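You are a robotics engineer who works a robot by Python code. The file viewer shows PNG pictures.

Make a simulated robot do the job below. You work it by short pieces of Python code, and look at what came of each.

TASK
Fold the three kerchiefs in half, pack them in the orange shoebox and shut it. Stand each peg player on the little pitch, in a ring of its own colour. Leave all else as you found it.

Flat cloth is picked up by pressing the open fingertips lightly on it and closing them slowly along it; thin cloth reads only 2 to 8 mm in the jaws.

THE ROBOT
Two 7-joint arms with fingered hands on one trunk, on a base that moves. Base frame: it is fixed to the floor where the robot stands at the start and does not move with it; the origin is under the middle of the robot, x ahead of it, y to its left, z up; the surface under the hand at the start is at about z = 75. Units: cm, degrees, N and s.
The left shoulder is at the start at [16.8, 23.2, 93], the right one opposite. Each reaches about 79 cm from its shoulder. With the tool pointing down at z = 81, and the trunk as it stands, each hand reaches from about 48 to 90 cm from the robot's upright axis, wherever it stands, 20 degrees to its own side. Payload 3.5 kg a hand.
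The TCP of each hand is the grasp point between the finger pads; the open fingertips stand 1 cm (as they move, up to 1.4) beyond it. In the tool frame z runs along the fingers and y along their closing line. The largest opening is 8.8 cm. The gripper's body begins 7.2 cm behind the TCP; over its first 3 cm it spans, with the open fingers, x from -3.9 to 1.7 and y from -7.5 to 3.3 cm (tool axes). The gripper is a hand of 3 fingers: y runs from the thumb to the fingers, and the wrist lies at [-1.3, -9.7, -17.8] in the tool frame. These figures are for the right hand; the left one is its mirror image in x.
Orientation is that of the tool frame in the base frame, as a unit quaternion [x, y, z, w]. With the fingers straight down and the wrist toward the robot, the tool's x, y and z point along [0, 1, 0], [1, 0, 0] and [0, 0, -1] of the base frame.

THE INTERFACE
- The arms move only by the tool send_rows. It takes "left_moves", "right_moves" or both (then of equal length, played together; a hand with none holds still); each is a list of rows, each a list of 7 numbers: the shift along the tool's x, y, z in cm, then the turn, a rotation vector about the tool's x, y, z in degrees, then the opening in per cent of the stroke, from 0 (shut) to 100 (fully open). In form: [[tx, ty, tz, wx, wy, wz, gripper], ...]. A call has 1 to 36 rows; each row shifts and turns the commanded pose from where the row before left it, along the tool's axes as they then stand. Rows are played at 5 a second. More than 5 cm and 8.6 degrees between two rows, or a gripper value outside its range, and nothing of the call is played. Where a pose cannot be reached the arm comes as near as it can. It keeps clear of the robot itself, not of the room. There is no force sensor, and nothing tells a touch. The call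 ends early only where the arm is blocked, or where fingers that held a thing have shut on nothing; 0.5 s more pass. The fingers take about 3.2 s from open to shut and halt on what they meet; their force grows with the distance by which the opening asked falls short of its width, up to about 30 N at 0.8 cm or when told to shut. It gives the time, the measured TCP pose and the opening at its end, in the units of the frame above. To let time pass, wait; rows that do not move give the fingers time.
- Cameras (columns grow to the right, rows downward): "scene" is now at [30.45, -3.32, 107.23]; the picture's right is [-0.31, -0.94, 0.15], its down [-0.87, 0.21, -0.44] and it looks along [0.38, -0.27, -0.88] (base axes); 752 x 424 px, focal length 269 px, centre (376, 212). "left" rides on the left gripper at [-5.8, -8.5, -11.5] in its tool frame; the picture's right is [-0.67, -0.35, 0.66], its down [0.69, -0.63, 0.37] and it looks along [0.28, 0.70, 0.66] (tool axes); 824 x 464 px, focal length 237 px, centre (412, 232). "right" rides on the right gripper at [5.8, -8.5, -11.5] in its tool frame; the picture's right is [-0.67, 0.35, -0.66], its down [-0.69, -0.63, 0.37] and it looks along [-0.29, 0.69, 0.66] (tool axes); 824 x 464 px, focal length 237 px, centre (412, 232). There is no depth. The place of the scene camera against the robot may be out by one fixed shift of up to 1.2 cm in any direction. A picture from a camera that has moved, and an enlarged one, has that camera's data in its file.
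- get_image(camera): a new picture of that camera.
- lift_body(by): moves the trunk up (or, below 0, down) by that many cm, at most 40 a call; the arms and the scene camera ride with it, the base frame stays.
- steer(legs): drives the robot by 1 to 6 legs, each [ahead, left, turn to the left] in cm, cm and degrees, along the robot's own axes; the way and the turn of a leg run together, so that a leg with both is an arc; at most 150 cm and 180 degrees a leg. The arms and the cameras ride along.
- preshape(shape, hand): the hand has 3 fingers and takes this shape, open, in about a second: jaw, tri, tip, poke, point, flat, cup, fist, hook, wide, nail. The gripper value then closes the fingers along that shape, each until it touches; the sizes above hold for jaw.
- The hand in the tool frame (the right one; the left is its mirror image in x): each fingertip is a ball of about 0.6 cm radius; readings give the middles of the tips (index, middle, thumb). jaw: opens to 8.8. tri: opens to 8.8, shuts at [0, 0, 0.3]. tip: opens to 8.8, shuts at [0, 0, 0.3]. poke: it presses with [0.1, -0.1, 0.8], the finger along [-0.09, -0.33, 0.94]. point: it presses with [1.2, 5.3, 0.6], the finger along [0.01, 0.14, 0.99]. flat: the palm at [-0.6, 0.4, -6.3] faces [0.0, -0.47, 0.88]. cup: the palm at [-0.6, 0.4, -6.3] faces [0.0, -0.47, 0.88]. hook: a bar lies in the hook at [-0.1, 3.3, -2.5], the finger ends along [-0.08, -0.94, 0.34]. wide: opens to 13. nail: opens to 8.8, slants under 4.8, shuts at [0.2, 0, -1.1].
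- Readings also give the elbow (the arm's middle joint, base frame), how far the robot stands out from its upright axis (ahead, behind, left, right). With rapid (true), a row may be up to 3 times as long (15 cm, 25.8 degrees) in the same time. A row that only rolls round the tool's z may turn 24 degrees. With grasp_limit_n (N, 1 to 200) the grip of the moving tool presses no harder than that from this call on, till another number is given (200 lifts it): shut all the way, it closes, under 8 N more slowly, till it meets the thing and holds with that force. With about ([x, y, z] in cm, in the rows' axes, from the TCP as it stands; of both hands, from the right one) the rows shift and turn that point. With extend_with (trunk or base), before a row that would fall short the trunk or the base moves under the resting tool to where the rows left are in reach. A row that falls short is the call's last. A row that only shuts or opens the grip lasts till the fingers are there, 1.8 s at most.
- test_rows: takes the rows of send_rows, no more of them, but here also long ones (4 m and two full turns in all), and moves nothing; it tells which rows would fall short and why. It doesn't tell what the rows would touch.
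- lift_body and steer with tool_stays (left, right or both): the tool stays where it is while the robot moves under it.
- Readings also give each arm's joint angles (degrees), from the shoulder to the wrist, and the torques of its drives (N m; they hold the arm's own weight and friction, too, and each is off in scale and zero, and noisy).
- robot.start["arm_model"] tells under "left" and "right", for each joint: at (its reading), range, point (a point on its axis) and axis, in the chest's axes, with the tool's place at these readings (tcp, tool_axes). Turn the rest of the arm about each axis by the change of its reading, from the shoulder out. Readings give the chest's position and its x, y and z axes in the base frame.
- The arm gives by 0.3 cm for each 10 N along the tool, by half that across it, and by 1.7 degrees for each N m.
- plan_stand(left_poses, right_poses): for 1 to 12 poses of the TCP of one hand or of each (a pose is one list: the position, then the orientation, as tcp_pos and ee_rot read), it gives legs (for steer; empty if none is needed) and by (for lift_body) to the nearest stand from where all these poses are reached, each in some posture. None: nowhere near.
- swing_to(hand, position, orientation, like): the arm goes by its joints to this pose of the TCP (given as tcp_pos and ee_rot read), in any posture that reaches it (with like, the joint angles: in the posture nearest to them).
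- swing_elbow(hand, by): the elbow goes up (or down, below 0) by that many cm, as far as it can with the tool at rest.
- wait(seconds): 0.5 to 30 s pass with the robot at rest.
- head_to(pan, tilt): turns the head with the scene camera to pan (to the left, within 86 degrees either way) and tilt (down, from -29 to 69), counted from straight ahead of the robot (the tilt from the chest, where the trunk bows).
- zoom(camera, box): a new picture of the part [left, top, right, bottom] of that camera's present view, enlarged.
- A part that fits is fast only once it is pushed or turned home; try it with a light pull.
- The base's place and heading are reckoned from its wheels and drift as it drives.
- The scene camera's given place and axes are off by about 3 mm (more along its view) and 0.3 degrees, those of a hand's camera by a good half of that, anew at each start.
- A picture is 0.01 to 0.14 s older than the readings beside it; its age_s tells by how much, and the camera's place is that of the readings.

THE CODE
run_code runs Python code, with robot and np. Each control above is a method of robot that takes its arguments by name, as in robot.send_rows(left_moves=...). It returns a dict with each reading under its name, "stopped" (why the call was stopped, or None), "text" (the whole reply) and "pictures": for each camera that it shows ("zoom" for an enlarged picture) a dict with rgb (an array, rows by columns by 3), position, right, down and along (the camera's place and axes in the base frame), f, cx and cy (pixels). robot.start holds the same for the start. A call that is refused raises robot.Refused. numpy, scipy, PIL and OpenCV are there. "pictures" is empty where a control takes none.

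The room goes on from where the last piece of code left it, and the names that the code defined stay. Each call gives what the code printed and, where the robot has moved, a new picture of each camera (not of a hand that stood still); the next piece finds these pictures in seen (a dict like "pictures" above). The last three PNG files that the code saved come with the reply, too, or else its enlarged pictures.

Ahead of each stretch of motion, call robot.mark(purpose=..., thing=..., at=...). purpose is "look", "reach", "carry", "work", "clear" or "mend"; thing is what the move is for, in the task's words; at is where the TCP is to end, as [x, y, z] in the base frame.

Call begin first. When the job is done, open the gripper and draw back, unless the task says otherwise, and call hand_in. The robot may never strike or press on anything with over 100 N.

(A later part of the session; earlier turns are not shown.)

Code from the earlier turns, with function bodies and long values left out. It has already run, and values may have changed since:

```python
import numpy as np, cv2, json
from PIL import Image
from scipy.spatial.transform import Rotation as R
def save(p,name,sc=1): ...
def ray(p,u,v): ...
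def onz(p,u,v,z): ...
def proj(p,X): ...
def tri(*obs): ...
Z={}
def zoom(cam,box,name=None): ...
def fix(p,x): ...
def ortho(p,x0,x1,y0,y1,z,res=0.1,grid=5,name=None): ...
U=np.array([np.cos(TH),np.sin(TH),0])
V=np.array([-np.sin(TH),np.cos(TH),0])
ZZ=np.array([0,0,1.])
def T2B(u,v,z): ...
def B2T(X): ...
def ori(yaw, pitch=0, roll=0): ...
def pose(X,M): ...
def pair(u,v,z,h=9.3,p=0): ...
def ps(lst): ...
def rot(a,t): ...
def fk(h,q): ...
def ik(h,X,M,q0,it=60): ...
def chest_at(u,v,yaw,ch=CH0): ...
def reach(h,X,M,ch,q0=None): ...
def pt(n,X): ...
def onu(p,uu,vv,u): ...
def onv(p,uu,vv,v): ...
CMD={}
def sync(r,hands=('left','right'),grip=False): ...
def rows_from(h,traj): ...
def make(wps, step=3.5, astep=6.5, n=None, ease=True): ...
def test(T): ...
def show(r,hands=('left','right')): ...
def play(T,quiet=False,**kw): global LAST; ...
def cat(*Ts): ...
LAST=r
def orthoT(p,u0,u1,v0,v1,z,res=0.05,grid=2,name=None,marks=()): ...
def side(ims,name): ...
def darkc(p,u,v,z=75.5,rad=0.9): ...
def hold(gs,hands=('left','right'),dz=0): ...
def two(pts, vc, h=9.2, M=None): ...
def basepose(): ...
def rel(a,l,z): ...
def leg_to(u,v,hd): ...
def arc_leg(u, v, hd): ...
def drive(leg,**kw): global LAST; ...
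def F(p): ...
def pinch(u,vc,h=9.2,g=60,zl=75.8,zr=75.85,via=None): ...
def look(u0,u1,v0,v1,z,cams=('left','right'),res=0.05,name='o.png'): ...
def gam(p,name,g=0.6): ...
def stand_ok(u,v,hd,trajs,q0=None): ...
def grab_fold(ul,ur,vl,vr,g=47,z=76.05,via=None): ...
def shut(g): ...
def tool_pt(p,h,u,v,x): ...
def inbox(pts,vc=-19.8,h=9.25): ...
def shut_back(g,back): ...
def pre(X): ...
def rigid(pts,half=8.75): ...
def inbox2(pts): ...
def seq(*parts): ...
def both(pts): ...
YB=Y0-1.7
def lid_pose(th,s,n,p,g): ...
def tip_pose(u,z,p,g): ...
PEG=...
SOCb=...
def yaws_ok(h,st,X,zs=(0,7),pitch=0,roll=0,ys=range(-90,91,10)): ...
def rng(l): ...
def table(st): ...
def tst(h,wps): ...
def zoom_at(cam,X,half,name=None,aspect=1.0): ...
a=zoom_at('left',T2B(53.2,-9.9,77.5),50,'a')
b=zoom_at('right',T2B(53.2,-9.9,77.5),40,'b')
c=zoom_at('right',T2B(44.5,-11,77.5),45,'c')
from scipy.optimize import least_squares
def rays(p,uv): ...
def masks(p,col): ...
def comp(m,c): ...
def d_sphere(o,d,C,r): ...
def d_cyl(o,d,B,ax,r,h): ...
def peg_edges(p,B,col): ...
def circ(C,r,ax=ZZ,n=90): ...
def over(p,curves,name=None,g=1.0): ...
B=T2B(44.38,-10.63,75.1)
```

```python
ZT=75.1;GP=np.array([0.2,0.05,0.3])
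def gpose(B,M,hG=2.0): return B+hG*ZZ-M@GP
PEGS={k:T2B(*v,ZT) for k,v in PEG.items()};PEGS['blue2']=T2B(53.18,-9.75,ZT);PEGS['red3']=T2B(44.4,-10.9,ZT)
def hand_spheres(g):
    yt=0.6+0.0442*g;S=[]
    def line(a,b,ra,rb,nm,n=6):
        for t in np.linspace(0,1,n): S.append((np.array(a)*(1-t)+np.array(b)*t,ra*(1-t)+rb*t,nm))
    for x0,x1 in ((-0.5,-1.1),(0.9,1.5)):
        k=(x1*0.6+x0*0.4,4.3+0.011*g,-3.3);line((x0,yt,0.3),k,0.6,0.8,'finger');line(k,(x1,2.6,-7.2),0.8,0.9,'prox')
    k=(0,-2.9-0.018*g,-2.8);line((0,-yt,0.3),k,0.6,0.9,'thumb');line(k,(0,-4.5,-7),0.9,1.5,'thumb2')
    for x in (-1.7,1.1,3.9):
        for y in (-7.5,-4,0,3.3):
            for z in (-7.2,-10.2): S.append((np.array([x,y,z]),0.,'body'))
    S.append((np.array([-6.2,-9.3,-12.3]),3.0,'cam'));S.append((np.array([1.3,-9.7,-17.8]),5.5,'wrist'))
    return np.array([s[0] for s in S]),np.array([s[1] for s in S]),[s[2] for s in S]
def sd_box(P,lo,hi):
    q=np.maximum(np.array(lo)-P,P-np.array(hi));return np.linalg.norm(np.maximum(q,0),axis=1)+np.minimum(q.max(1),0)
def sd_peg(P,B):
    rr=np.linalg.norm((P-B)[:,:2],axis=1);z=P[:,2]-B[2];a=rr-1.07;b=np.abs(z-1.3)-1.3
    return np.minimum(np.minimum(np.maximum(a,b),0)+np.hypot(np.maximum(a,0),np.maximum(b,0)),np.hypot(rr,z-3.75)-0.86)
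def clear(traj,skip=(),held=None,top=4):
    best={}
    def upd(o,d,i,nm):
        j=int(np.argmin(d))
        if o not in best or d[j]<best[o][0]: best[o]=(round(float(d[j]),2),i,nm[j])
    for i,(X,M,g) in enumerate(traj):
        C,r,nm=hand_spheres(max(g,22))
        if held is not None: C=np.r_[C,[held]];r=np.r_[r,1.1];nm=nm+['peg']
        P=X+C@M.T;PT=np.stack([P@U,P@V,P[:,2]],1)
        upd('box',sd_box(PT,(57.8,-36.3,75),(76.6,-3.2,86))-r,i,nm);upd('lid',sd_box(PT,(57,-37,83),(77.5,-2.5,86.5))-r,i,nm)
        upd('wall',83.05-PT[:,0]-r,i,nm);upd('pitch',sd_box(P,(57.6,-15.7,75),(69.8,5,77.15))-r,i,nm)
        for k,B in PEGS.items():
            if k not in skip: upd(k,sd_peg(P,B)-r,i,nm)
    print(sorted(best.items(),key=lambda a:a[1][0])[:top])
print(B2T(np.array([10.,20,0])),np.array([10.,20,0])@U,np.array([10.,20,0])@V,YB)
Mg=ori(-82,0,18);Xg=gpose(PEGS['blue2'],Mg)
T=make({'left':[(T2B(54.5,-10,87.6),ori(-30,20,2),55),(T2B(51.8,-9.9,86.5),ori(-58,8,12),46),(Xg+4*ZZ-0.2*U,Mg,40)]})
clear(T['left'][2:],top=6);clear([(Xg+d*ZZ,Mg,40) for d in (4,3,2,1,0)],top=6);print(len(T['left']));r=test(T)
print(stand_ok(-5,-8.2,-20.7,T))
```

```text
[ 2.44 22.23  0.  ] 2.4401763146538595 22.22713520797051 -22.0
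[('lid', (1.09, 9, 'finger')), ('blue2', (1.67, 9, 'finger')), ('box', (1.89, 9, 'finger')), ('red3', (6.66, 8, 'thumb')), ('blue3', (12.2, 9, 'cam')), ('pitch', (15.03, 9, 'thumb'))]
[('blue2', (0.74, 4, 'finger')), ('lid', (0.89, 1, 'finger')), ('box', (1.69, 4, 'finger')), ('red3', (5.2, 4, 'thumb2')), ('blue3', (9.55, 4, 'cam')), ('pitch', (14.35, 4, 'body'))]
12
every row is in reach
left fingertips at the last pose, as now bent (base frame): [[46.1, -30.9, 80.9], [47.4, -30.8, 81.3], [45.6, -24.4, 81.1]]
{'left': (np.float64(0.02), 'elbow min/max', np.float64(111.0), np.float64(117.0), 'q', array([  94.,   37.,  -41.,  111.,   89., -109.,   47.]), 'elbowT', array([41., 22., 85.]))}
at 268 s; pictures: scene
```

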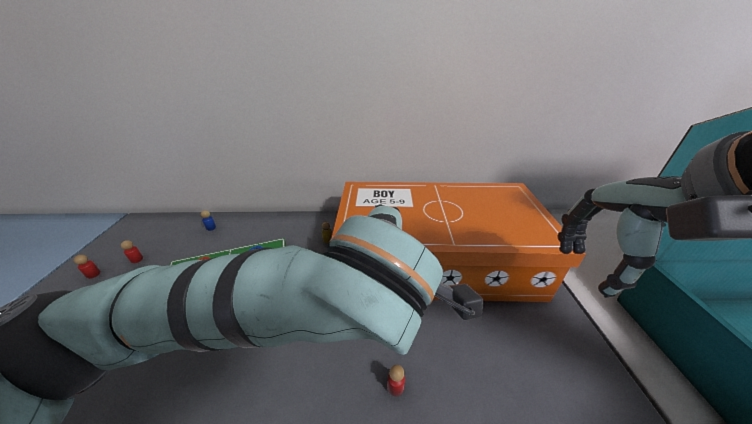

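```python
robot.mark(purpose='reach',thing='blue peg player',at=list(map(float,Xg)))
play(T)
a=zoom_at('left',PEGS['blue2']+2.5*ZZ,55,'a')
```

```text
t 270.9 stopped None
left T [52.75 -9.97 81.35] err [ 0.   -0.14  0.03] ang [0.1 0.1 0.3] w 3.53 tips [[-0.46, 2.3, 0.39], [0.9, 2.47, 0.36], [0.04, -2.37, 0.22]] 
   q [95.2, 37.5, -42.3, 111.5, 89.4, -108.3, 48.4] tau [12.21, 2.89, 5.64, 0.65, -0.3, 0.24, 0.1] elbowT [40.42 21.88 85.8 ]
at 271 s; pictures: scene, left, za.png
```

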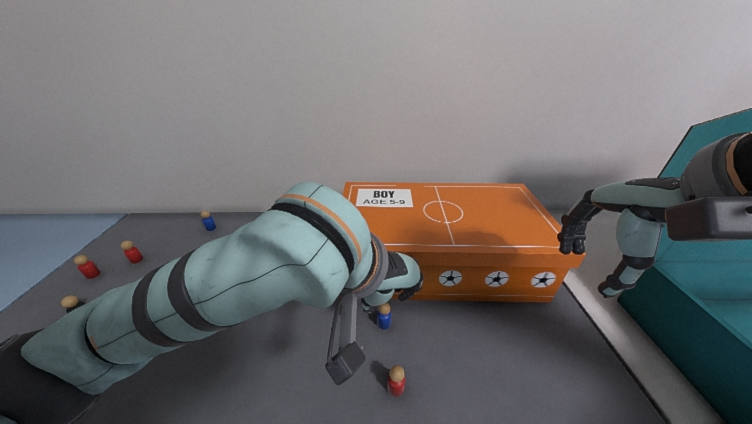

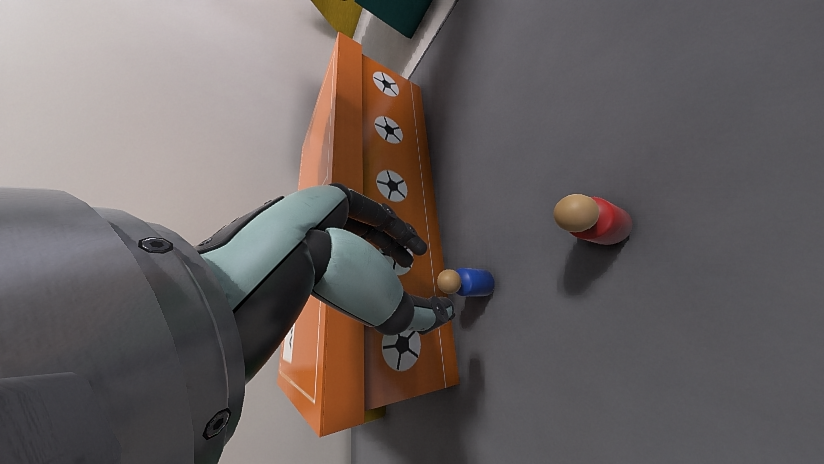

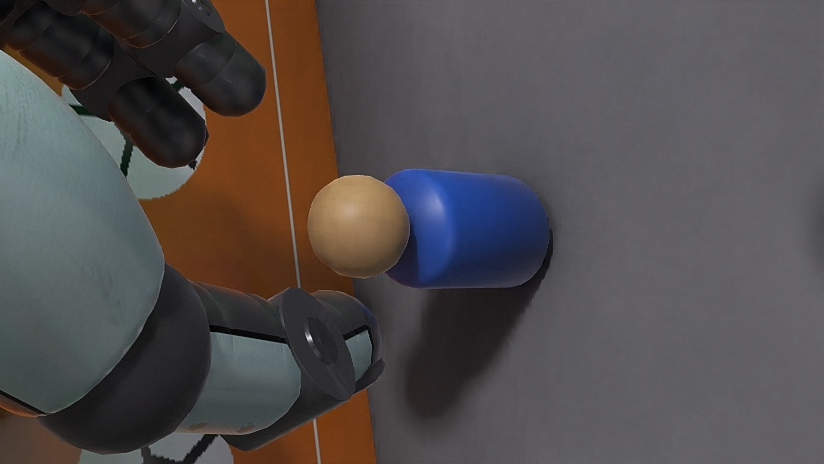

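```python
def fit_peg(p,B,col,free=False,ax=ZZ):
    hc,bc=peg_edges(p,B,col);o,dh=rays(p,hc);o,db=rays(p,bc)
    def res(x):
        Bx=np.array([x[0],x[1],B[2]]);return np.r_[d_sphere(o,dh,Bx+x[2]*ZZ,x[3]),d_cyl(o,db,Bx,ZZ,x[4],2.45)]
    s=least_squares(res,[B[0],B[1],3.75,0.85,1.05],loss='soft_l1',f_scale=0.02)
    Bx=np.r_[s.x[:2],B[2]];print(B2T(Bx),s.x[2:].round(3),np.abs(s.fun).mean().round(3));return Bx,s.x[2:]
def sph(p,C,r): return circ(C,r,(C-np.array(p['position']))/np.linalg.norm(C-np.array(p['position'])),50)
def peg_curves(p,B,ax=ZZ,r=1.05,hh=3.75,rh=0.85): return [(circ(B,r,ax,60),(255,255,0)),(circ(B+2.45*ax,r,ax,60),(255,255,0)),(sph(p,B+hh*ax,rh),(0,255,0))]
def tcp(h='left'): return np.array(LAST[h+'_tcp_pos']),R.from_quat(LAST[h+'_ee_rot']).as_matrix()
def tip_curves(p,h='left'):
    X,M=tcp(h);return [(sph(p,X+M@np.array(t),0.6),(255,0,255)) for t in LAST[h+'_fingertips']]
B,sh=fit_peg(Z['a'],PEGS['blue2'],'blue')
over(Z['a'],peg_curves(Z['a'],B,ZZ,sh[2],sh[0],sh[1])+tip_curves(Z['a']),'a.png',0.7)
b=zoom_at('left',PEGS['red3']+2.5*ZZ,55,'b');B3,sh=fit_peg(b,PEGS['red3'],'red')
over(b,peg_curves(b,B3,ZZ,sh[2],sh[0],sh[1]),'b.png',0.7)
X,M=tcp();print(M.T@(np.array(Z['a']['position'])-X))
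```

```text
[53.22 -9.82 75.1 ] [3.75 0.83 1.02] 0.015
[ 44.65 -11.34  75.1 ] [2.79 0.92 1.1 ] 0.022
[ -5.77  -8.48 -11.63]
at 271 s; pictures: a.png, zb.png, b.png
```

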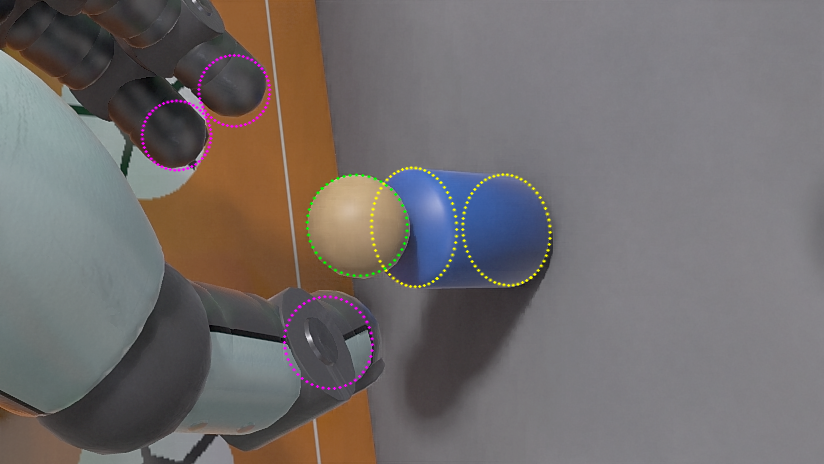

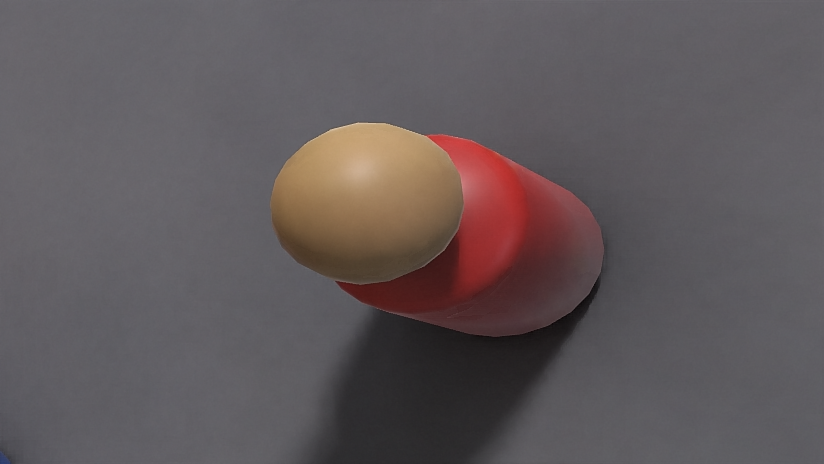

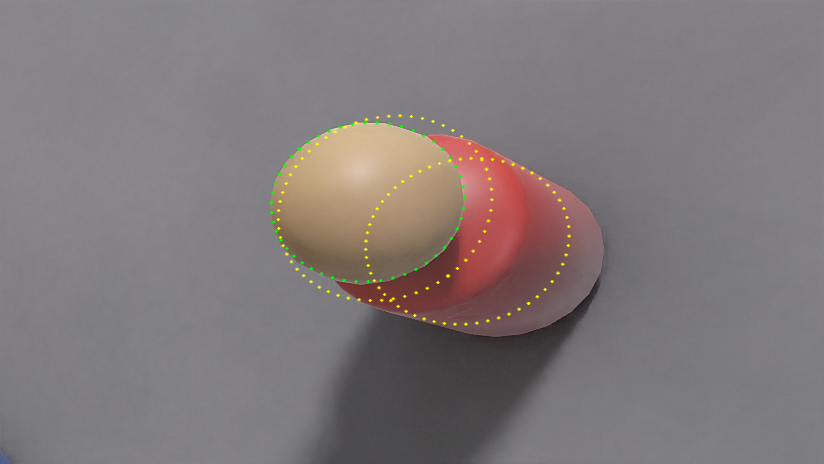

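```python
PEGS['blue2']=B
def fit_head(p,B,hh=3.75):
    hm,_=masks(p,'blue');hm,hc=comp(hm,proj(p,B+hh*ZZ));o,dh=rays(p,hc[::3])
    s=least_squares(lambda x:d_sphere(o,dh,np.array([x[0],x[1],B[2]+hh]),x[2]),[B[0],B[1],0.85],loss='soft_l1',f_scale=0.01)
    Bx=np.r_[s.x[:2],B[2]];print('head fit',B2T(Bx),'base',Bx.round(2),'r',s.x[2].round(3),'res',np.abs(s.fun).mean().round(3));return Bx
PEGS['red3']=fit_head(Z['b'],PEGS['red3'])
Xg=gpose(PEGS['blue2'],Mg)
robot.mark(purpose='reach',thing='blue peg player',at=list(map(float,Xg)))
r=robot.swing_elbow(hand='left',by=12);LAST=r;show(r,['left'])
T=make({'left':[(Xg+2.5*ZZ,Mg,40),(Xg,Mg,40)]},step=1.5)
play(T)
a=zoom_at('left',PEGS['blue2']+2.5*ZZ,55,'a')
```

```text
head fit [ 44.37 -11.    75.1 ] base [ 37.8  -25.71  75.1 ] r 0.848 res 0.005
t 271.9 stopped None
left T [52.74 -9.98 81.33] err [-0.02 -0.15  0.01] ang [-0.  -0.1  0.2] w 3.54 tips [[-0.46, 2.3, 0.39], [0.9, 2.47, 0.36], [0.04, -2.37, 0.22]] 
   q [117.8, 51.5, -72.2, 112.5, 89.4, -77.6, 49.0] tau [11.76, 4.03, 6.53, -1.15, -0.2, 0.22, 0.08] elbowT [39.81 24.96 97.8 ]
t 273.3 stopped None
left T [53.01 -9.97 77.35] err [ 0.05 -0.07  0.03] ang [-0.1  0.1  0.4] w 3.54 tips [[-0.46, 2.3, 0.39], [0.9, 2.47, 0.36], [0.04, -2.37, 0.22]] 
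   q [112.8, 50.3, -73.5, 112.9, 82.6, -75.5, 49.6] tau [12.09, 3.98, 6.26, -0.5, -0.2, 0.19, 0.04] elbowT [40.22 25.01 95.2 ]
at 273 s; pictures: scene, left, za.png
```

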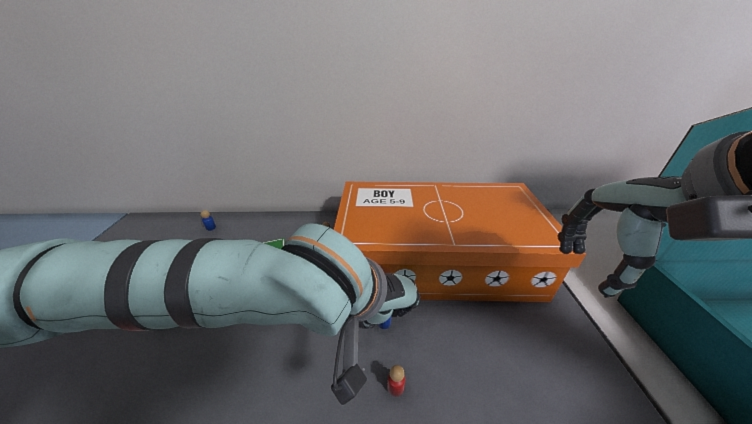

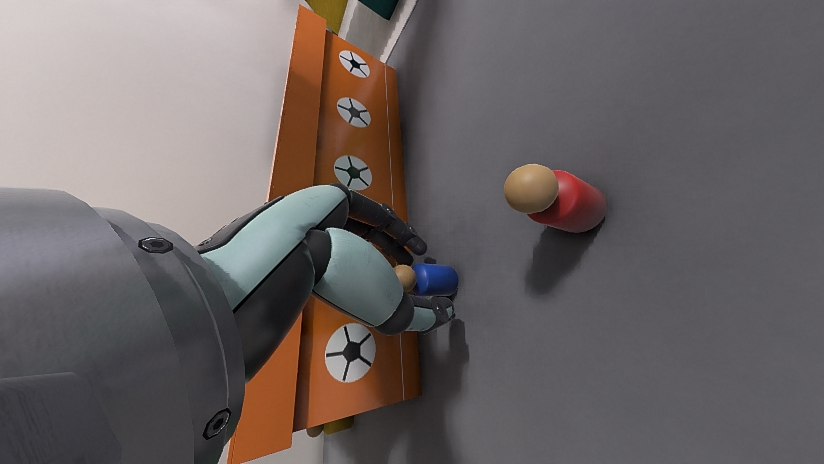

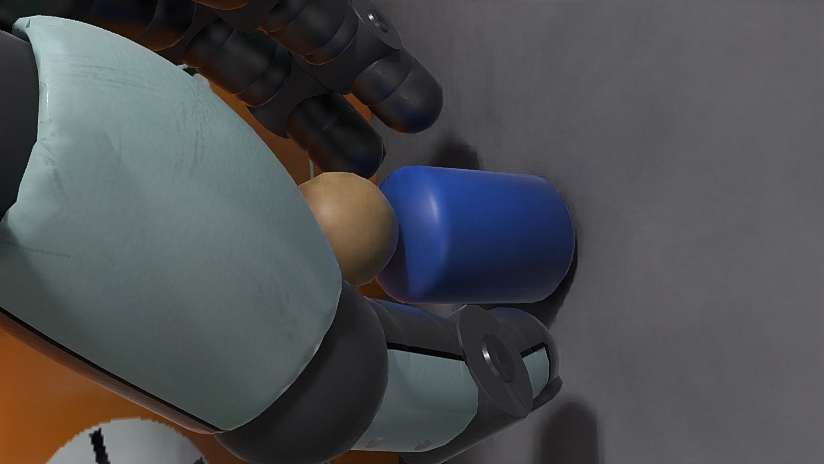

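```python
play(hold([30,0,0],['left']),grasp_limit_n=8)
a=zoom_at('left',PEGS['blue2']+2.0*ZZ,45,'a')
over(a,peg_curves(a,PEGS['blue2'],ZZ,1.03)+tip_curves(a),'a.png',0.7)
b=zoom_at('right',PEGS['blue2']+2.5*ZZ,40,'b')
```

```text
t 275.3 stopped None
left T [ 53.   -10.03  77.33] err [ 0.02 -0.13  0.01] ang [-0.1  0.1  0.4] w 1.41 tips [[-0.5, 1.0, 0.44], [0.93, 1.18, 0.29], [0.06, -1.61, 0.13]] 
   q [112.9, 50.1, -73.5, 112.8, 82.6, -75.5, 49.7] tau [12.22, 3.86, 6.03, -0.54, -0.21, 0.1, 0.04] elbowT [40.22 25.01 95.2 ]
at 275 s; pictures: scene, left, za.png, a.png, zb.png
```

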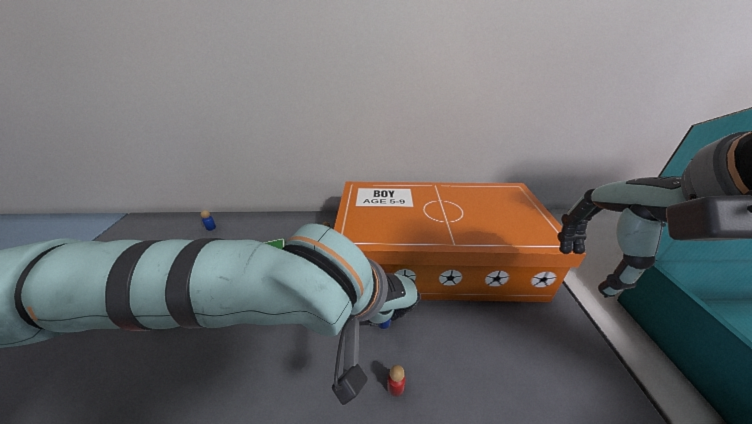

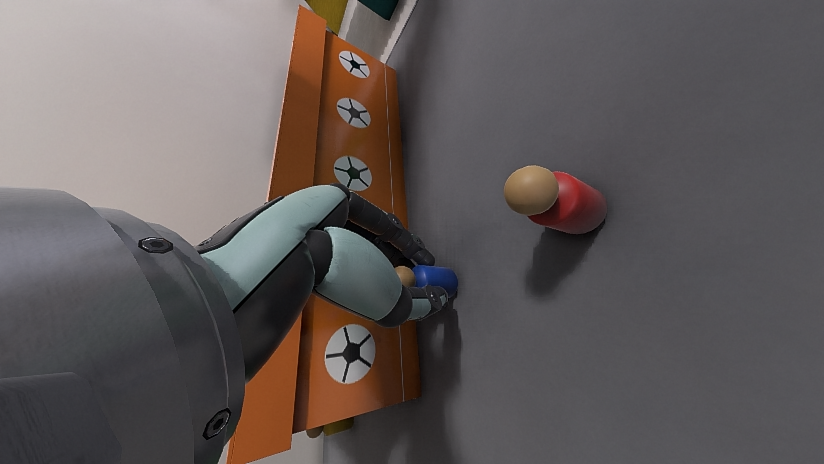

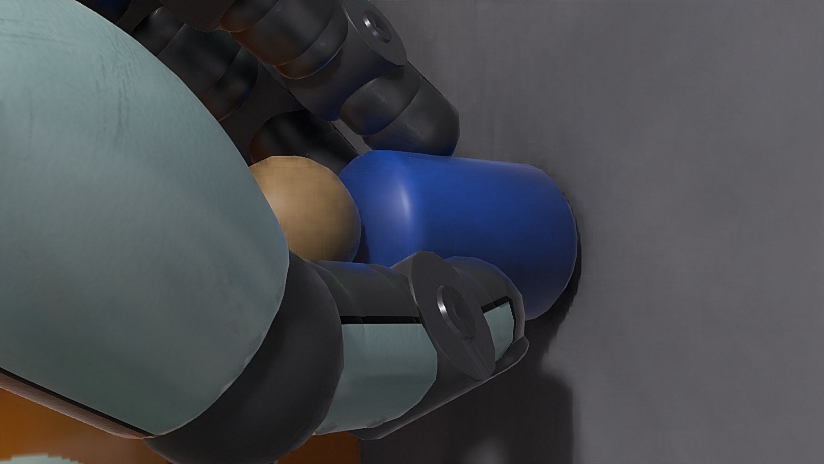

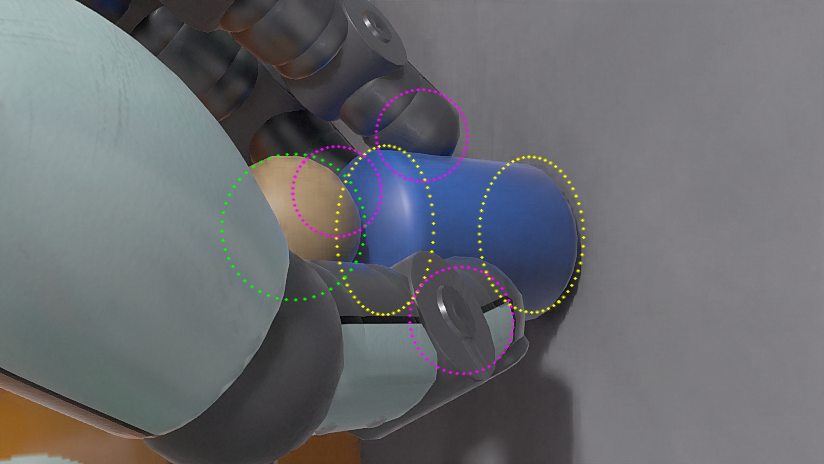

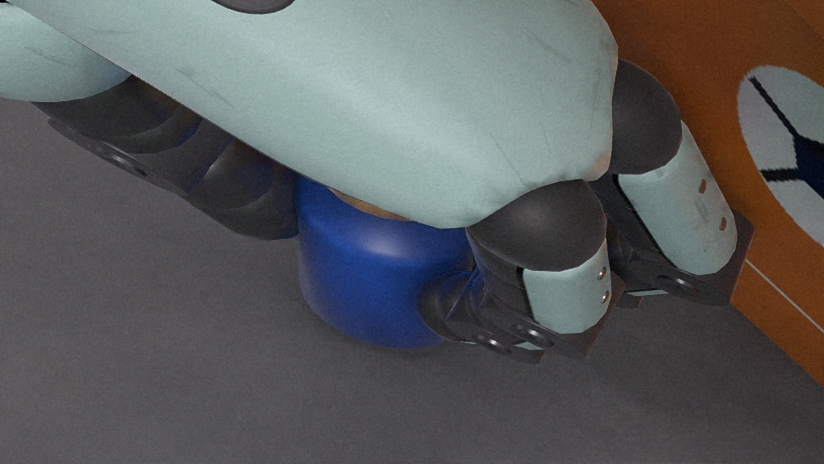

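```python
X,M=tcp();PB=M.T@(PEGS['blue2']-X);PA=M.T@ZZ;print(PB,PA)
SOC={k:np.array([*v,77.15]) for k,v in SOCb.items()}
def ppose(S,M,h): return S+h*ZZ-M@PB
Mp=ori(-65,0,18)
Xh=ppose(SOC['Bn'],Mp,1.8)
T=make({'left':[(Xg+2.5*ZZ-0.3*U,Mg,0),(T2B(52.3,-4,83.2),ori(-79,0,18),0),(T2B(54.5,6,83.6),ori(-71,0,18),0),(Xh+0.8*ZZ-0.3*U-0.4*V,Mp,0),(Xh,Mp,0)]},step=3)
clear(T['left'],skip=['blue2'],held=PB+PA,top=5);test(T)
robot.mark(purpose='carry',thing='blue peg player',at=list(map(float,ppose(SOC['Bn'],Mp,-1))))
play(T)
a=zoom_at('left',SOC['Bn']+1.5*ZZ,50,'a')
```

```text
[-0.41 -0.08  2.21] [ 0.31  0.   -0.95]
[('lid', (0.83, 5, 'finger')), ('pitch', (1.7, 11, 'peg')), ('box', (1.75, 5, 'finger')), ('red3', (5.54, 0, 'thumb2')), ('blue3', (10.1, 0, 'cam'))]
every row is in reach
left fingertips at the last pose, as now bent (base frame): [[59.5, -11.2, 80.6], [60.7, -10.8, 81.1], [58.7, -8.6, 80.9]]
t 278.8 stopped None
left T [59.19 11.09 81.14] err [-0.05 -0.12 -0.04] ang [-0.2  0.3  0.1] w 1.22 tips [[-0.44, 0.88, 0.42], [1.04, 1.18, 0.38], [0.06, -1.61, 0.13]] 
   q [107.8, 80.1, -69.1, 112.2, 93.5, -69.3, 33.5] tau [10.73, 3.7, 6.23, -1.0, -0.24, 0.22, 0.09] elbowT [31.21 37.56 97.7 ]
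at 279 s; pictures: scene, left, za.png
```

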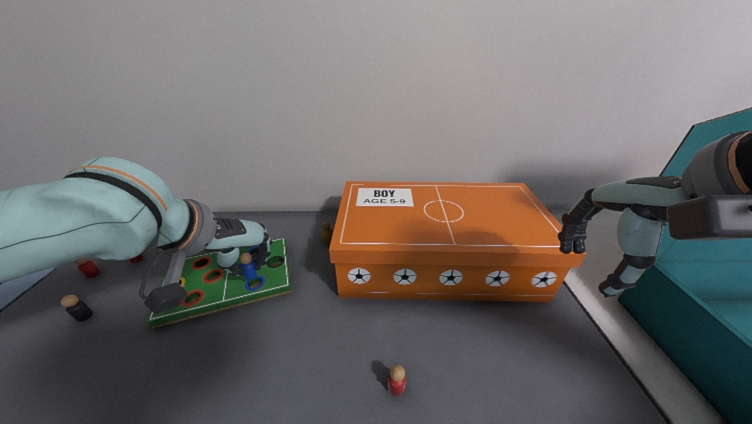

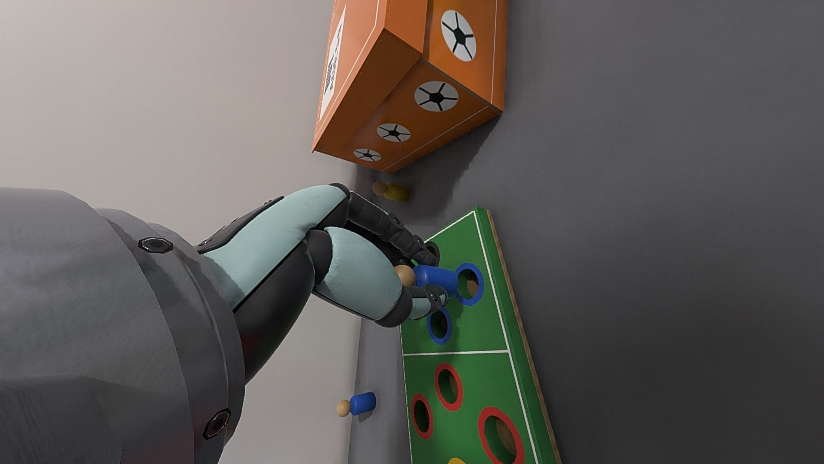

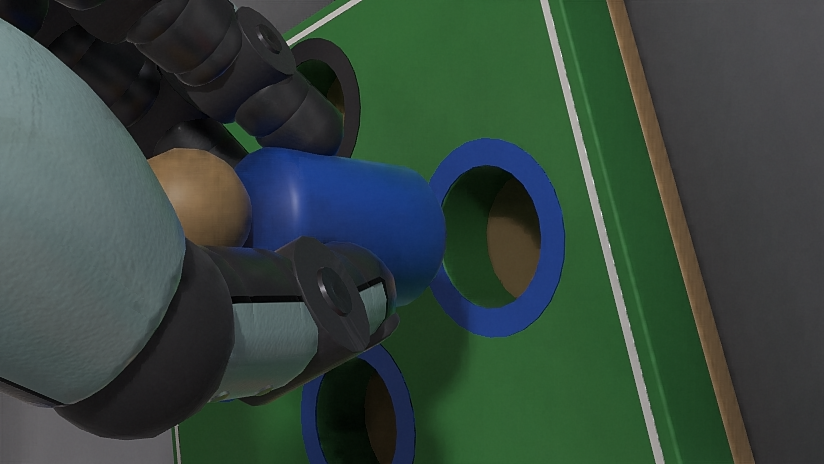

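```python
X,M=tcp();Bp=X+M@PB
a=Z['a']
over(a,peg_curves(a,Bp,M@PA,1.03)+[(circ(SOC['Bn'],1.2),(255,0,0)),(circ(SOC['Bn']-1.4*ZZ,1.2),(0,255,255))],'a.png',0.7)
b=zoom('left',[440,180,580,260],'b')
c=zoom_at('scene',Bp+1.5*ZZ,35,'c');
```

```text
at 279 s; pictures: a.png, zb.png, zc.png
```

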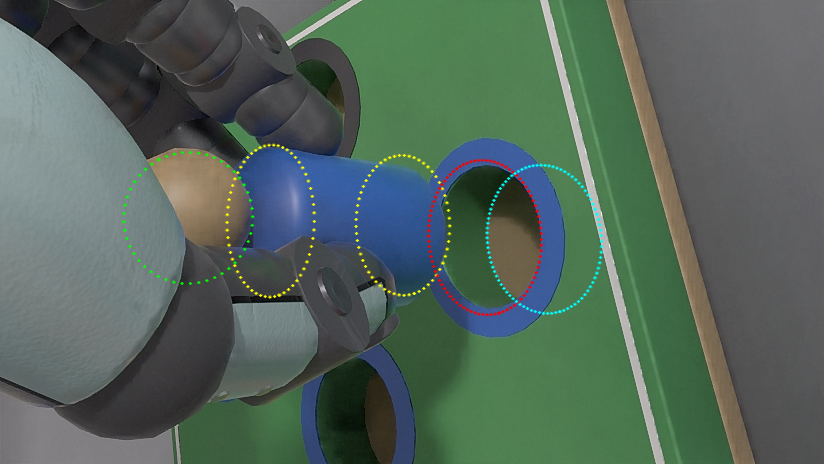

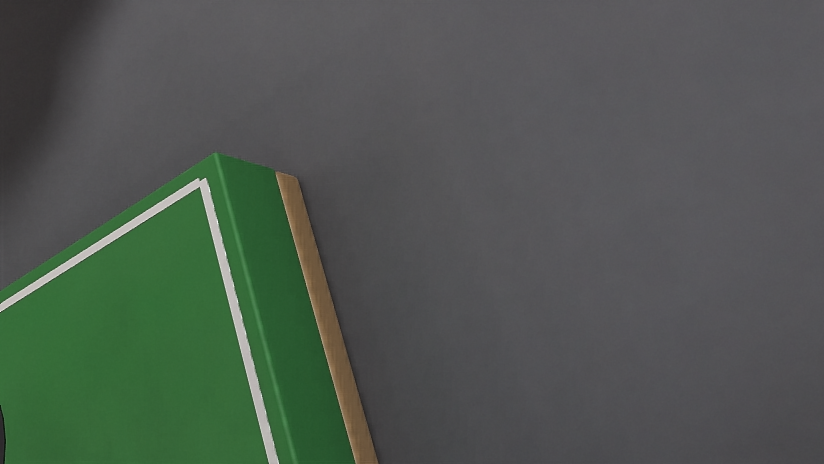

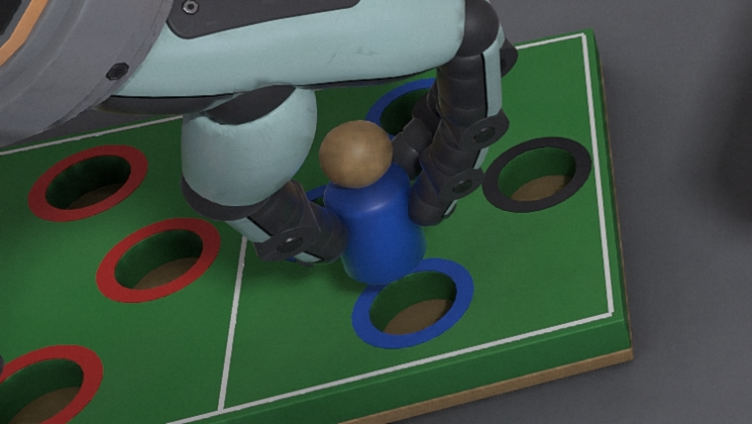

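```python
from scipy.ndimage import map_coordinates
b=Z['b'];Bc=onz(b,298,177,ZT)
def onvert(p,u,v,B):
    o,d=ray(p,u,v);t=((B-o)[:2]@d[:2])/(d[:2]@d[:2]);return o+d*t
print('corner',Bc,'top',onvert(b,216,152,Bc),'wood top',onvert(b,275,171,Bc))
def edge_search(p,uv,nrm,w=10,sig=1.0,minc=12):
    im=cv2.GaussianBlur(np.asarray(p['rgb']).astype(np.float32),(0,0),sig);t=np.arange(-w,w+0.01,0.5)
    Q=uv[:,None,:]+t[None,:,None]*nrm[:,None,:]-0.5
    S=np.stack([map_coordinates(im[...,k],[Q[...,1],Q[...,0]],order=1,mode='nearest') for k in range(3)],-1)
    G=np.linalg.norm(S[:,4:]-S[:,:-4],axis=2);j=G.argmax(1);g=G.max(1);tt=t[2:-2][j];i=np.arange(len(uv))
    inside=S[i,np.clip(j+2-7,0,len(t)-1)];outside=S[i,np.clip(j+2+7,0,len(t)-1)]
    ok=(g>minc)&(j>0)&(j<G.shape[1]-1)&(uv[:,0]>5)&(uv[:,1]>5)&(uv[:,0]<im.shape[1]-5)&(uv[:,1]<im.shape[0]-5)
    return uv+tt[:,None]*nrm,ok,inside,outside
def isgreen(c): return (c[:,1]>c[:,0]*1.2)&(c[:,1]>c[:,2]*1.2)
def fit_ring(p,S,ro=1.55,ri=1.1,show_=True):
    S=S.copy()
    for w in (16,8,5):
        pts=[]
        for r_,outer in ((ro,1),(ri,0)):
            uv=proj(p,circ(S,r_,n=120)[:-1]);n=proj(p,circ(S,r_+0.02,n=120)[:-1])-uv
            tg=np.roll(uv,-1,0)-np.roll(uv,1,0);nn=np.c_[-tg[:,1],tg[:,0]];nn*=np.sign((nn*n).sum(1))[:,None];nn/=np.linalg.norm(nn,axis=1)[:,None]
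            e,ok,ci,co=edge_search(p,uv,nn,w if outer else min(w,8))
            ok&=(isgreen(co)&~isgreen(ci)) if outer else ~isgreen(co)
            o,d=rays(p,e[ok]);pts.append((o+d*((S[2]-o[2])/d[:,2])[:,None])[:,:2])
        use=[0] if w==16 else [0,1]
        s=least_squares(lambda x:np.concatenate([np.linalg.norm(pts[k]-x[:2],axis=1)-x[2+k] for k in use]+[[0.05*(x[2]-ro),0.05*(x[3]-ri)]]),[S[0],S[1],ro,ri],loss='cauchy',f_scale=0.015)
        S[:2]=s.x[:2];ro,ri=s.x[2:]
    if show_: print('ring',S.round(3),'ro',round(ro,3),'ri',round(ri,3),'n',[len(a) for a in pts],'med',np.median(np.abs(s.fun)).round(3))
    return S,ro,ri
ZP=77.1
Sl,ro,ri=fit_ring(Z['a'],np.array([59.7,-9.83,ZP]))
cs=F(Z['c']);Ss,ro2,ri2=fit_ring(cs,onz(cs,412,303,ZP))
over(Z['a'],[(circ(Sl,ro),(255,0,0)),(circ(Sl,ri),(255,0,0)),(circ(Sl-1.4*ZZ,ri),(0,255,255))],'a.png',0.7)
over(cs,[(circ(Ss,ro2),(255,0,0)),(circ(Ss,ri2),(255,0,0)),(circ(Ss-1.4*ZZ,ri2),(0,255,255))],'c.png',0.7);
```

```text
corner [ 57.19 -15.2   75.1 ] top [ 57.18 -15.21  76.78] wood top [ 57.2  -15.19  75.58]
ring [59.59 -9.81 77.1 ] ro 1.546 ri 1.104 n [96, 106] med 0.005
ring [ 59.3  -10.09  77.1 ] ro 1.557 ri 1.105 n [99, 119] med 0.003
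at 279 s; pictures: a.png, c.png
```

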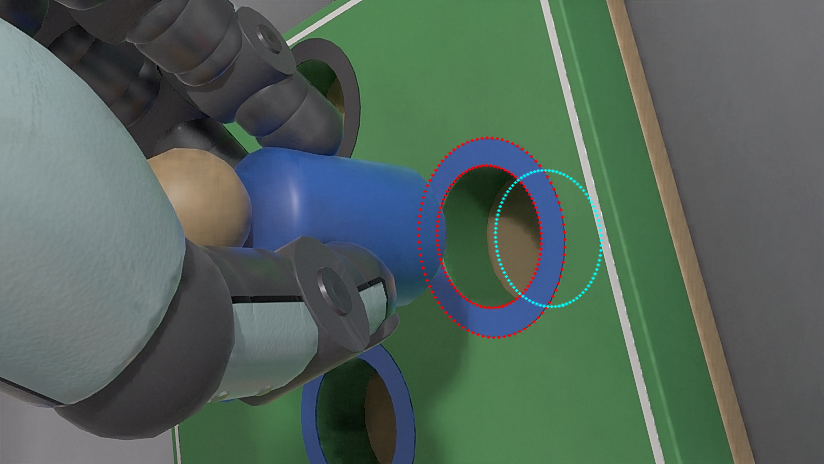

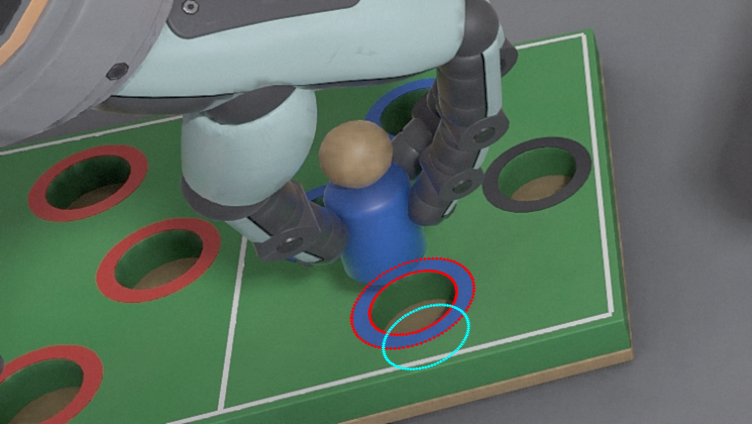

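```python
ZP=76.82
Sl,ro,ri=fit_ring(Z['a'],onz(Z['a'],491,237,ZP),1.585,1.13)
Ss,ro2,ri2=fit_ring(cs,onz(cs,413,303,ZP),1.585,1.13)
def shifted(p,d): q=dict(p);q['position']=np.array(p['position'])+d;return q
cs2=shifted(cs,Sl-Ss)
RP,HB,HH,RH=1.03,2.42,3.75,0.845
def peg_sil(p,B,ax,rp=RP):
    o=np.array(p['position']);w=B-o;e1=np.cross(ax,w);e1/=np.linalg.norm(e1);e2=np.cross(e1,ax)  # e2: away from the camera
    dist=w@e2;sn=rp/dist;cs_=np.sqrt(1-sn*sn);P=[];N=[];K=[]
    for sg in (1,-1):
        n=sg*cs_*e1-sn*e2
        for h in np.linspace(0.25,2.25,21): P.append(B+h*ax+rp*n);N.append(n);K.append(0)
    for a in np.radians(np.linspace(-62,62,36)):
        n=-np.cos(a)*e2+np.sin(a)*e1;P.append(B+rp*n+0.04*ax);N.append(n-ax);K.append(1)
    C=B+HH*ax
    for q in sph(p,C,RH)[:-1]: P.append(q);N.append((q-C)/RH);K.append(2)
    P=np.array(P);N=np.array(N);uv=proj(p,P);n=proj(p,P+0.01*N)-uv
    return uv,n/np.linalg.norm(n,axis=1)[:,None],np.array(K)
def iscol(c,col):
    r,g,b=c.T
    return {'head':(r>b*1.25)&(g>r*0.62)&(g<r*0.92)&(b>r*0.28),'blue':(b>r*1.3)&(b>g*1.02),'red':(r>g*1.12)&(r>b*1.2),'yellow':(r>b*1.6)&(g>b*1.5),'black':(np.maximum(np.maximum(r,g),b)<70)}[col]
def d_cyl2(o,d,B,ax,r,h,ch=0.08):
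    t0=(d@(B+ax*h/2-o));t=t0[:,None]+np.linspace(-3,3,301)
    P=o+d[:,None,:]*t[...,None]-B;zz=P@ax;rr=np.linalg.norm(P-zz[...,None]*ax,axis=2)
    a=rr-r+ch;b=np.abs(zz-h/2)-h/2+ch
    return (np.minimum(np.maximum(a,b),0)+np.hypot(np.maximum(a,0),np.maximum(b,0))-ch).min(1)
def fit_held(ps,B,ax,col,occl=None,wz=0.3,name='a.png',ws=(16,9,5),wt=0.0):
    x=np.r_[B,ax[0]/ax[2],ax[1]/ax[2]];x0=x.copy()
    def un(x): a=np.array([x[3],x[4],1.]);return x[:3],a/np.linalg.norm(a)
    for w in ws:
        obs=[]
        for i,p in enumerate(ps):
            uv,n,K=peg_sil(p,*un(x));sc=p['f']/np.linalg.norm(x[:3]-np.array(p['position']))/70
            e,ok,ci,co=edge_search(p,uv,n,max(4,round(w*sc)),minc=8)
            ok&=np.where(K==2,iscol(ci,'head'),iscol(ci,col))
            if occl and occl[i] is not None:
                ok&=np.array([cv2.pointPolygonTest(np.array(occl[i],np.float32),(float(q[0]),float(q[1])),True)<-4 for q in uv])
            obs.append((p,e[ok],K[ok]))
        def res(x):
            B_,a=un(x);out=[]
            for p,e,K in obs:
                o,d=rays(p,e);out+=[d_sphere(o,d[K==2],B_+HH*a,RH),d_cyl2(o,d[K<2],B_,a,RP,HB)]
            return np.concatenate(out+[[wz*(x[2]-x0[2]),wt*(x[3]-x0[3]),wt*(x[4]-x0[4])]])
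        s=least_squares(res,x,loss='cauchy',f_scale=0.05 if w>9 else 0.02,diff_step=None,x_scale=[1,1,1,.3,.3]);x=s.x
    B_,a=un(x);ims=[]
    for p,e,K in obs:
        im=over(p,peg_curves(p,B_,a,RP,HH,RH),None,0.7)
        for q in e: cv2.circle(im,(int(q[0]),int(q[1])),2,(255,0,255),-1)
        ims.append(cv2.resize(im,(824,464)))
    Image.fromarray(np.concatenate(ims,0)).save(name)
    X,M=tcp();print('foot',B_.round(3),'tilt deg xy',np.degrees(a[:2]).round(1),'tool foot',(M.T@(B_-X)).round(3),'tool ax',(M.T@a).round(3),'med',np.median(np.abs(s.fun)).round(3),[len(o[1]) for o in obs])
    return B_,a
thumbA=[(0,0),(110,120),(165,190),(188,238),(250,245),(300,233),(355,243),(395,275),(402,322),(340,380),(0,464)]
Bh,ah=fit_held([Z['a']],Bp,M@PA,'blue',[thumbA],wz=3,name='b.png')
Bh,ah=fit_held([Z['a'],cs2],Bh,ah,'blue',[thumbA,[(0,0),(310,180),(345,215),(345,268),(250,280),(0,300)]],wz=0.1)
print(Bp)
```

```text
ring [59.84 -9.88 76.82] ro 1.578 ri 1.127 n [96, 106] med 0.005
ring [ 59.58 -10.02  76.82] ro 1.57 ri 1.113 n [99, 119] med 0.002
foot [59.65 -9.79 78.91] tilt deg xy [-0.1 -3.4] tool foot [-0.29 -0.19  2.25] tool ax [ 0.28  0.05 -0.96] med 0.007 [67]
foot [59.58 -9.75 79.01] tilt deg xy [-1.9 -2.8] tool foot [-0.31 -0.25  2.14] tool ax [ 0.25  0.03 -0.97] med 0.012 [66, 89]
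[59.58 -9.94 78.91]
at 279 s; pictures: b.png, a.png
```

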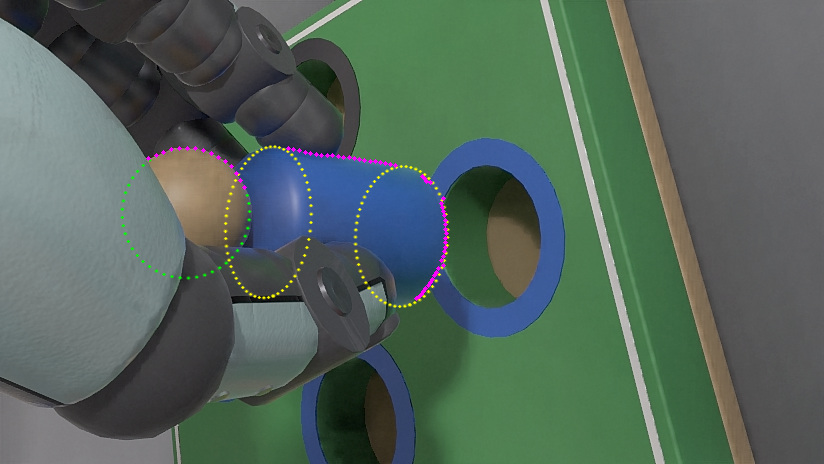

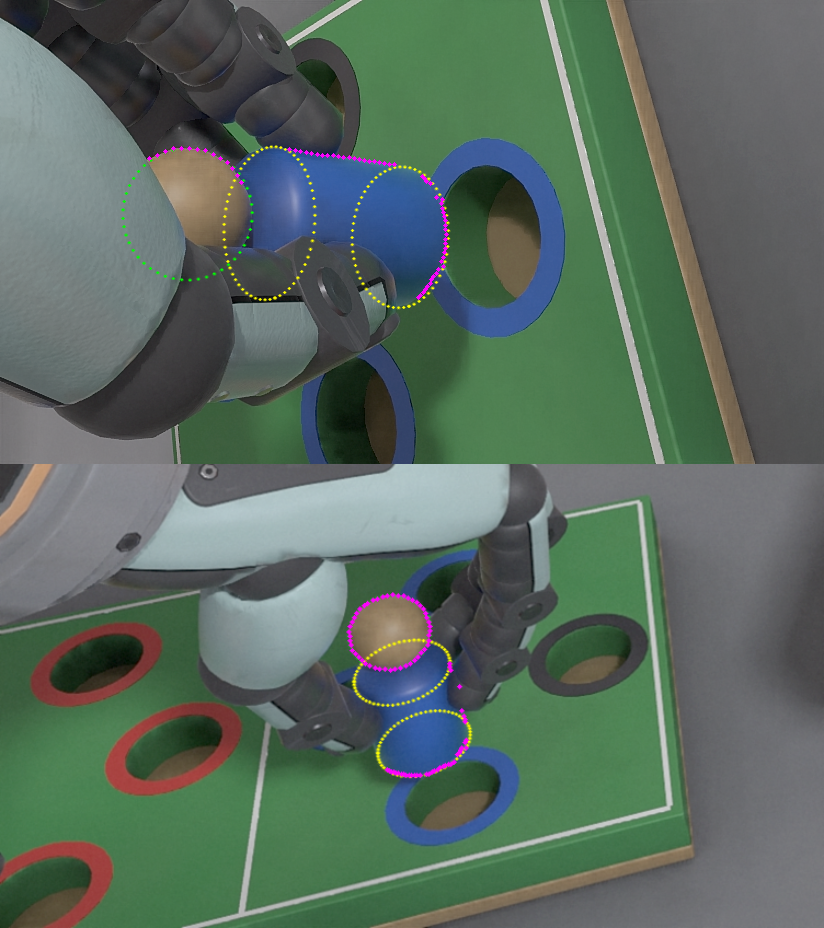

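```python
def aim(Bh,ah,S,h,k=1.0):
    X,M=tcp();v=np.cross(ah,ZZ);Rc=R.from_rotvec(k*v).as_matrix()
    Xc,Mc,_=CMD['left']
    # keep the present tracking offset
    return Xc+(S+h*ZZ-Rc@(Bh-X))-X,Rc@Mc
Bh=np.array([59.62,-9.77,78.95]);ah=np.array([-0.017,-0.054,1.]);ah/=np.linalg.norm(ah)
X,M=tcp();PB=M.T@(Bh-X);PA=M.T@ah
X1,M1=aim(Bh,ah,Sl,0.3)
play(make({'left':[(X1+0.5*ZZ,M1,0),(X1,M1,0)]},n=4))
a=zoom('left',[383,231,483,331],'a');c=zoom_at('scene',Sl+2*ZZ,35,'c')
```

```text
t 280.0 stopped None
left T [59.46 11.22 79.32] err [-0.01 -0.11 -0.05] ang [-0.   0.1  0.2] w 1.25 tips [[-0.44, 0.88, 0.42], [0.84, 1.08, 0.29], [0.06, -1.61, 0.13]] 
   q [103.9, 80.8, -68.5, 112.3, 90.3, -63.5, 32.4] tau [10.28, 4.85, 6.43, -0.65, -0.15, 0.3, 0.04] elbowT [30.78 38.15 96.6 ]
at 280 s; pictures: scene, left, za.png, zc.png
```

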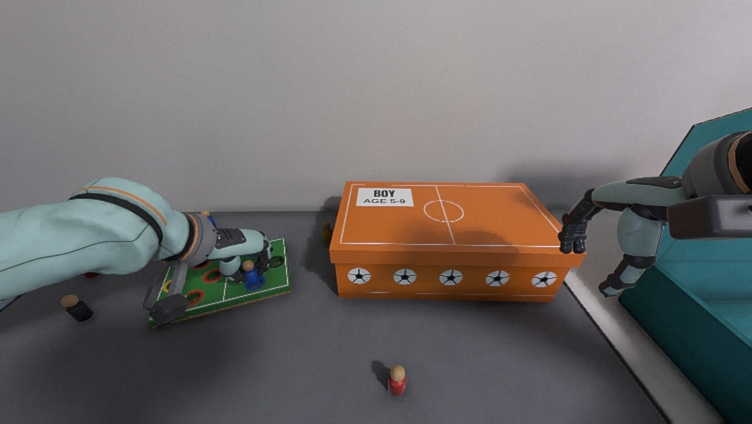

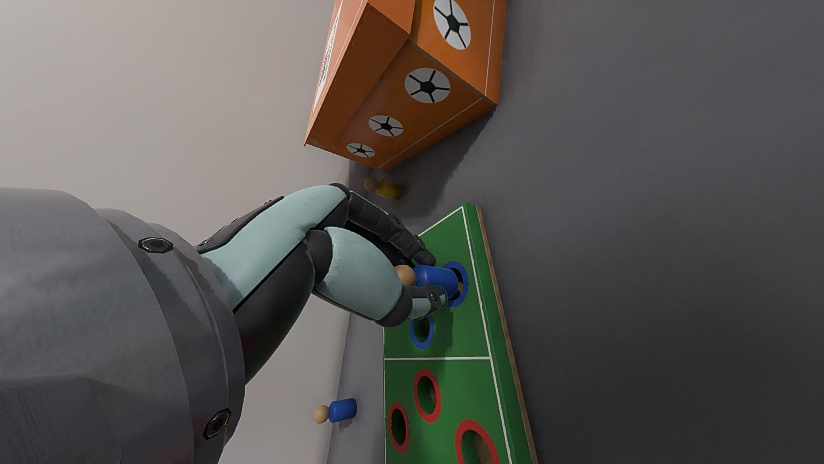

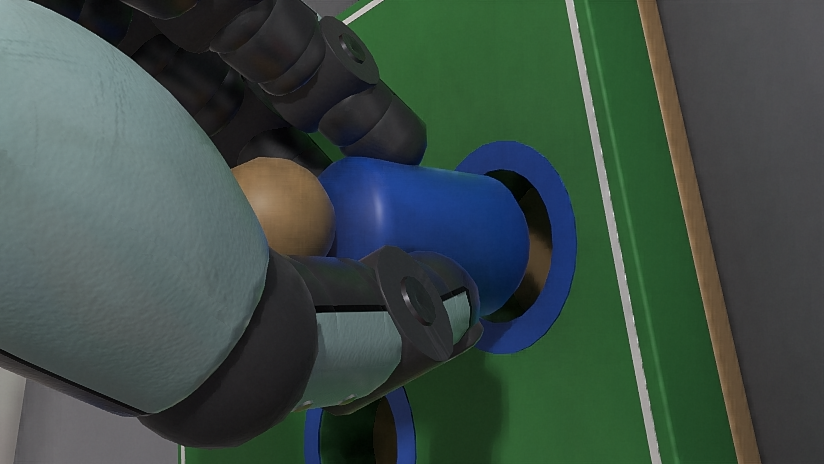

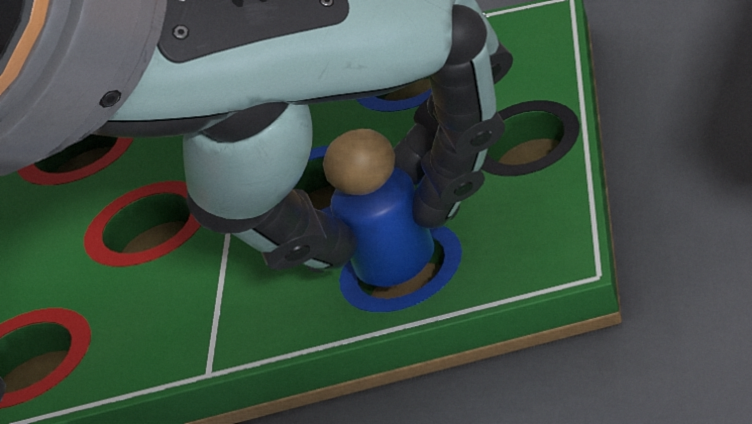

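```python
X,M=tcp()
Sl2,ro,ri=fit_ring(Z['a'],Sl,1.578,1.127)
cs=F(Z['c']);Ss2,_,_=fit_ring(cs,Ss,1.57,1.113);cs2=shifted(cs,Sl2-Ss2)
thumbA=[(0,0),(100,0),(230,165),(270,250),(335,253),(385,243),(440,252),(478,285),(486,332),(420,390),(0,464)]
Bh,ah=fit_held([Z['a']],X+M@PB,M@PA,'blue',[thumbA],wz=3,name='b.png',ws=(9,5))
print(Bh-Sl2)
Bh2,ah2=fit_held([Z['a'],cs2],Bh,ah,'blue',[thumbA,[(0,0),(310,180),(352,215),(355,268),(250,280),(0,300)]],wz=0.3,ws=(7,5));print(Bh2-Sl2)
```

```text
ring [59.84 -9.88 76.82] ro 1.581 ri 1.126 n [79, 78] med 0.001
ring [ 59.59 -10.03  76.82] ro 1.57 ri 1.112 n [80, 76] med 0.003
foot [59.9  -9.87 77.11] tilt deg xy [-0.2 -0.3] tool foot [-0.29 -0.21  2.21] tool ax [ 0.27  0.04 -0.96] med 0.009 [71]
[0.05 0.02 0.29]
foot [59.84 -9.82 77.2 ] tilt deg xy [-1.4 -0.2] tool foot [-0.3  -0.27  2.11] tool ax [ 0.25  0.03 -0.97] med 0.011 [71, 90]
[-0.    0.06  0.38]
at 280 s; pictures: b.png, a.png
```

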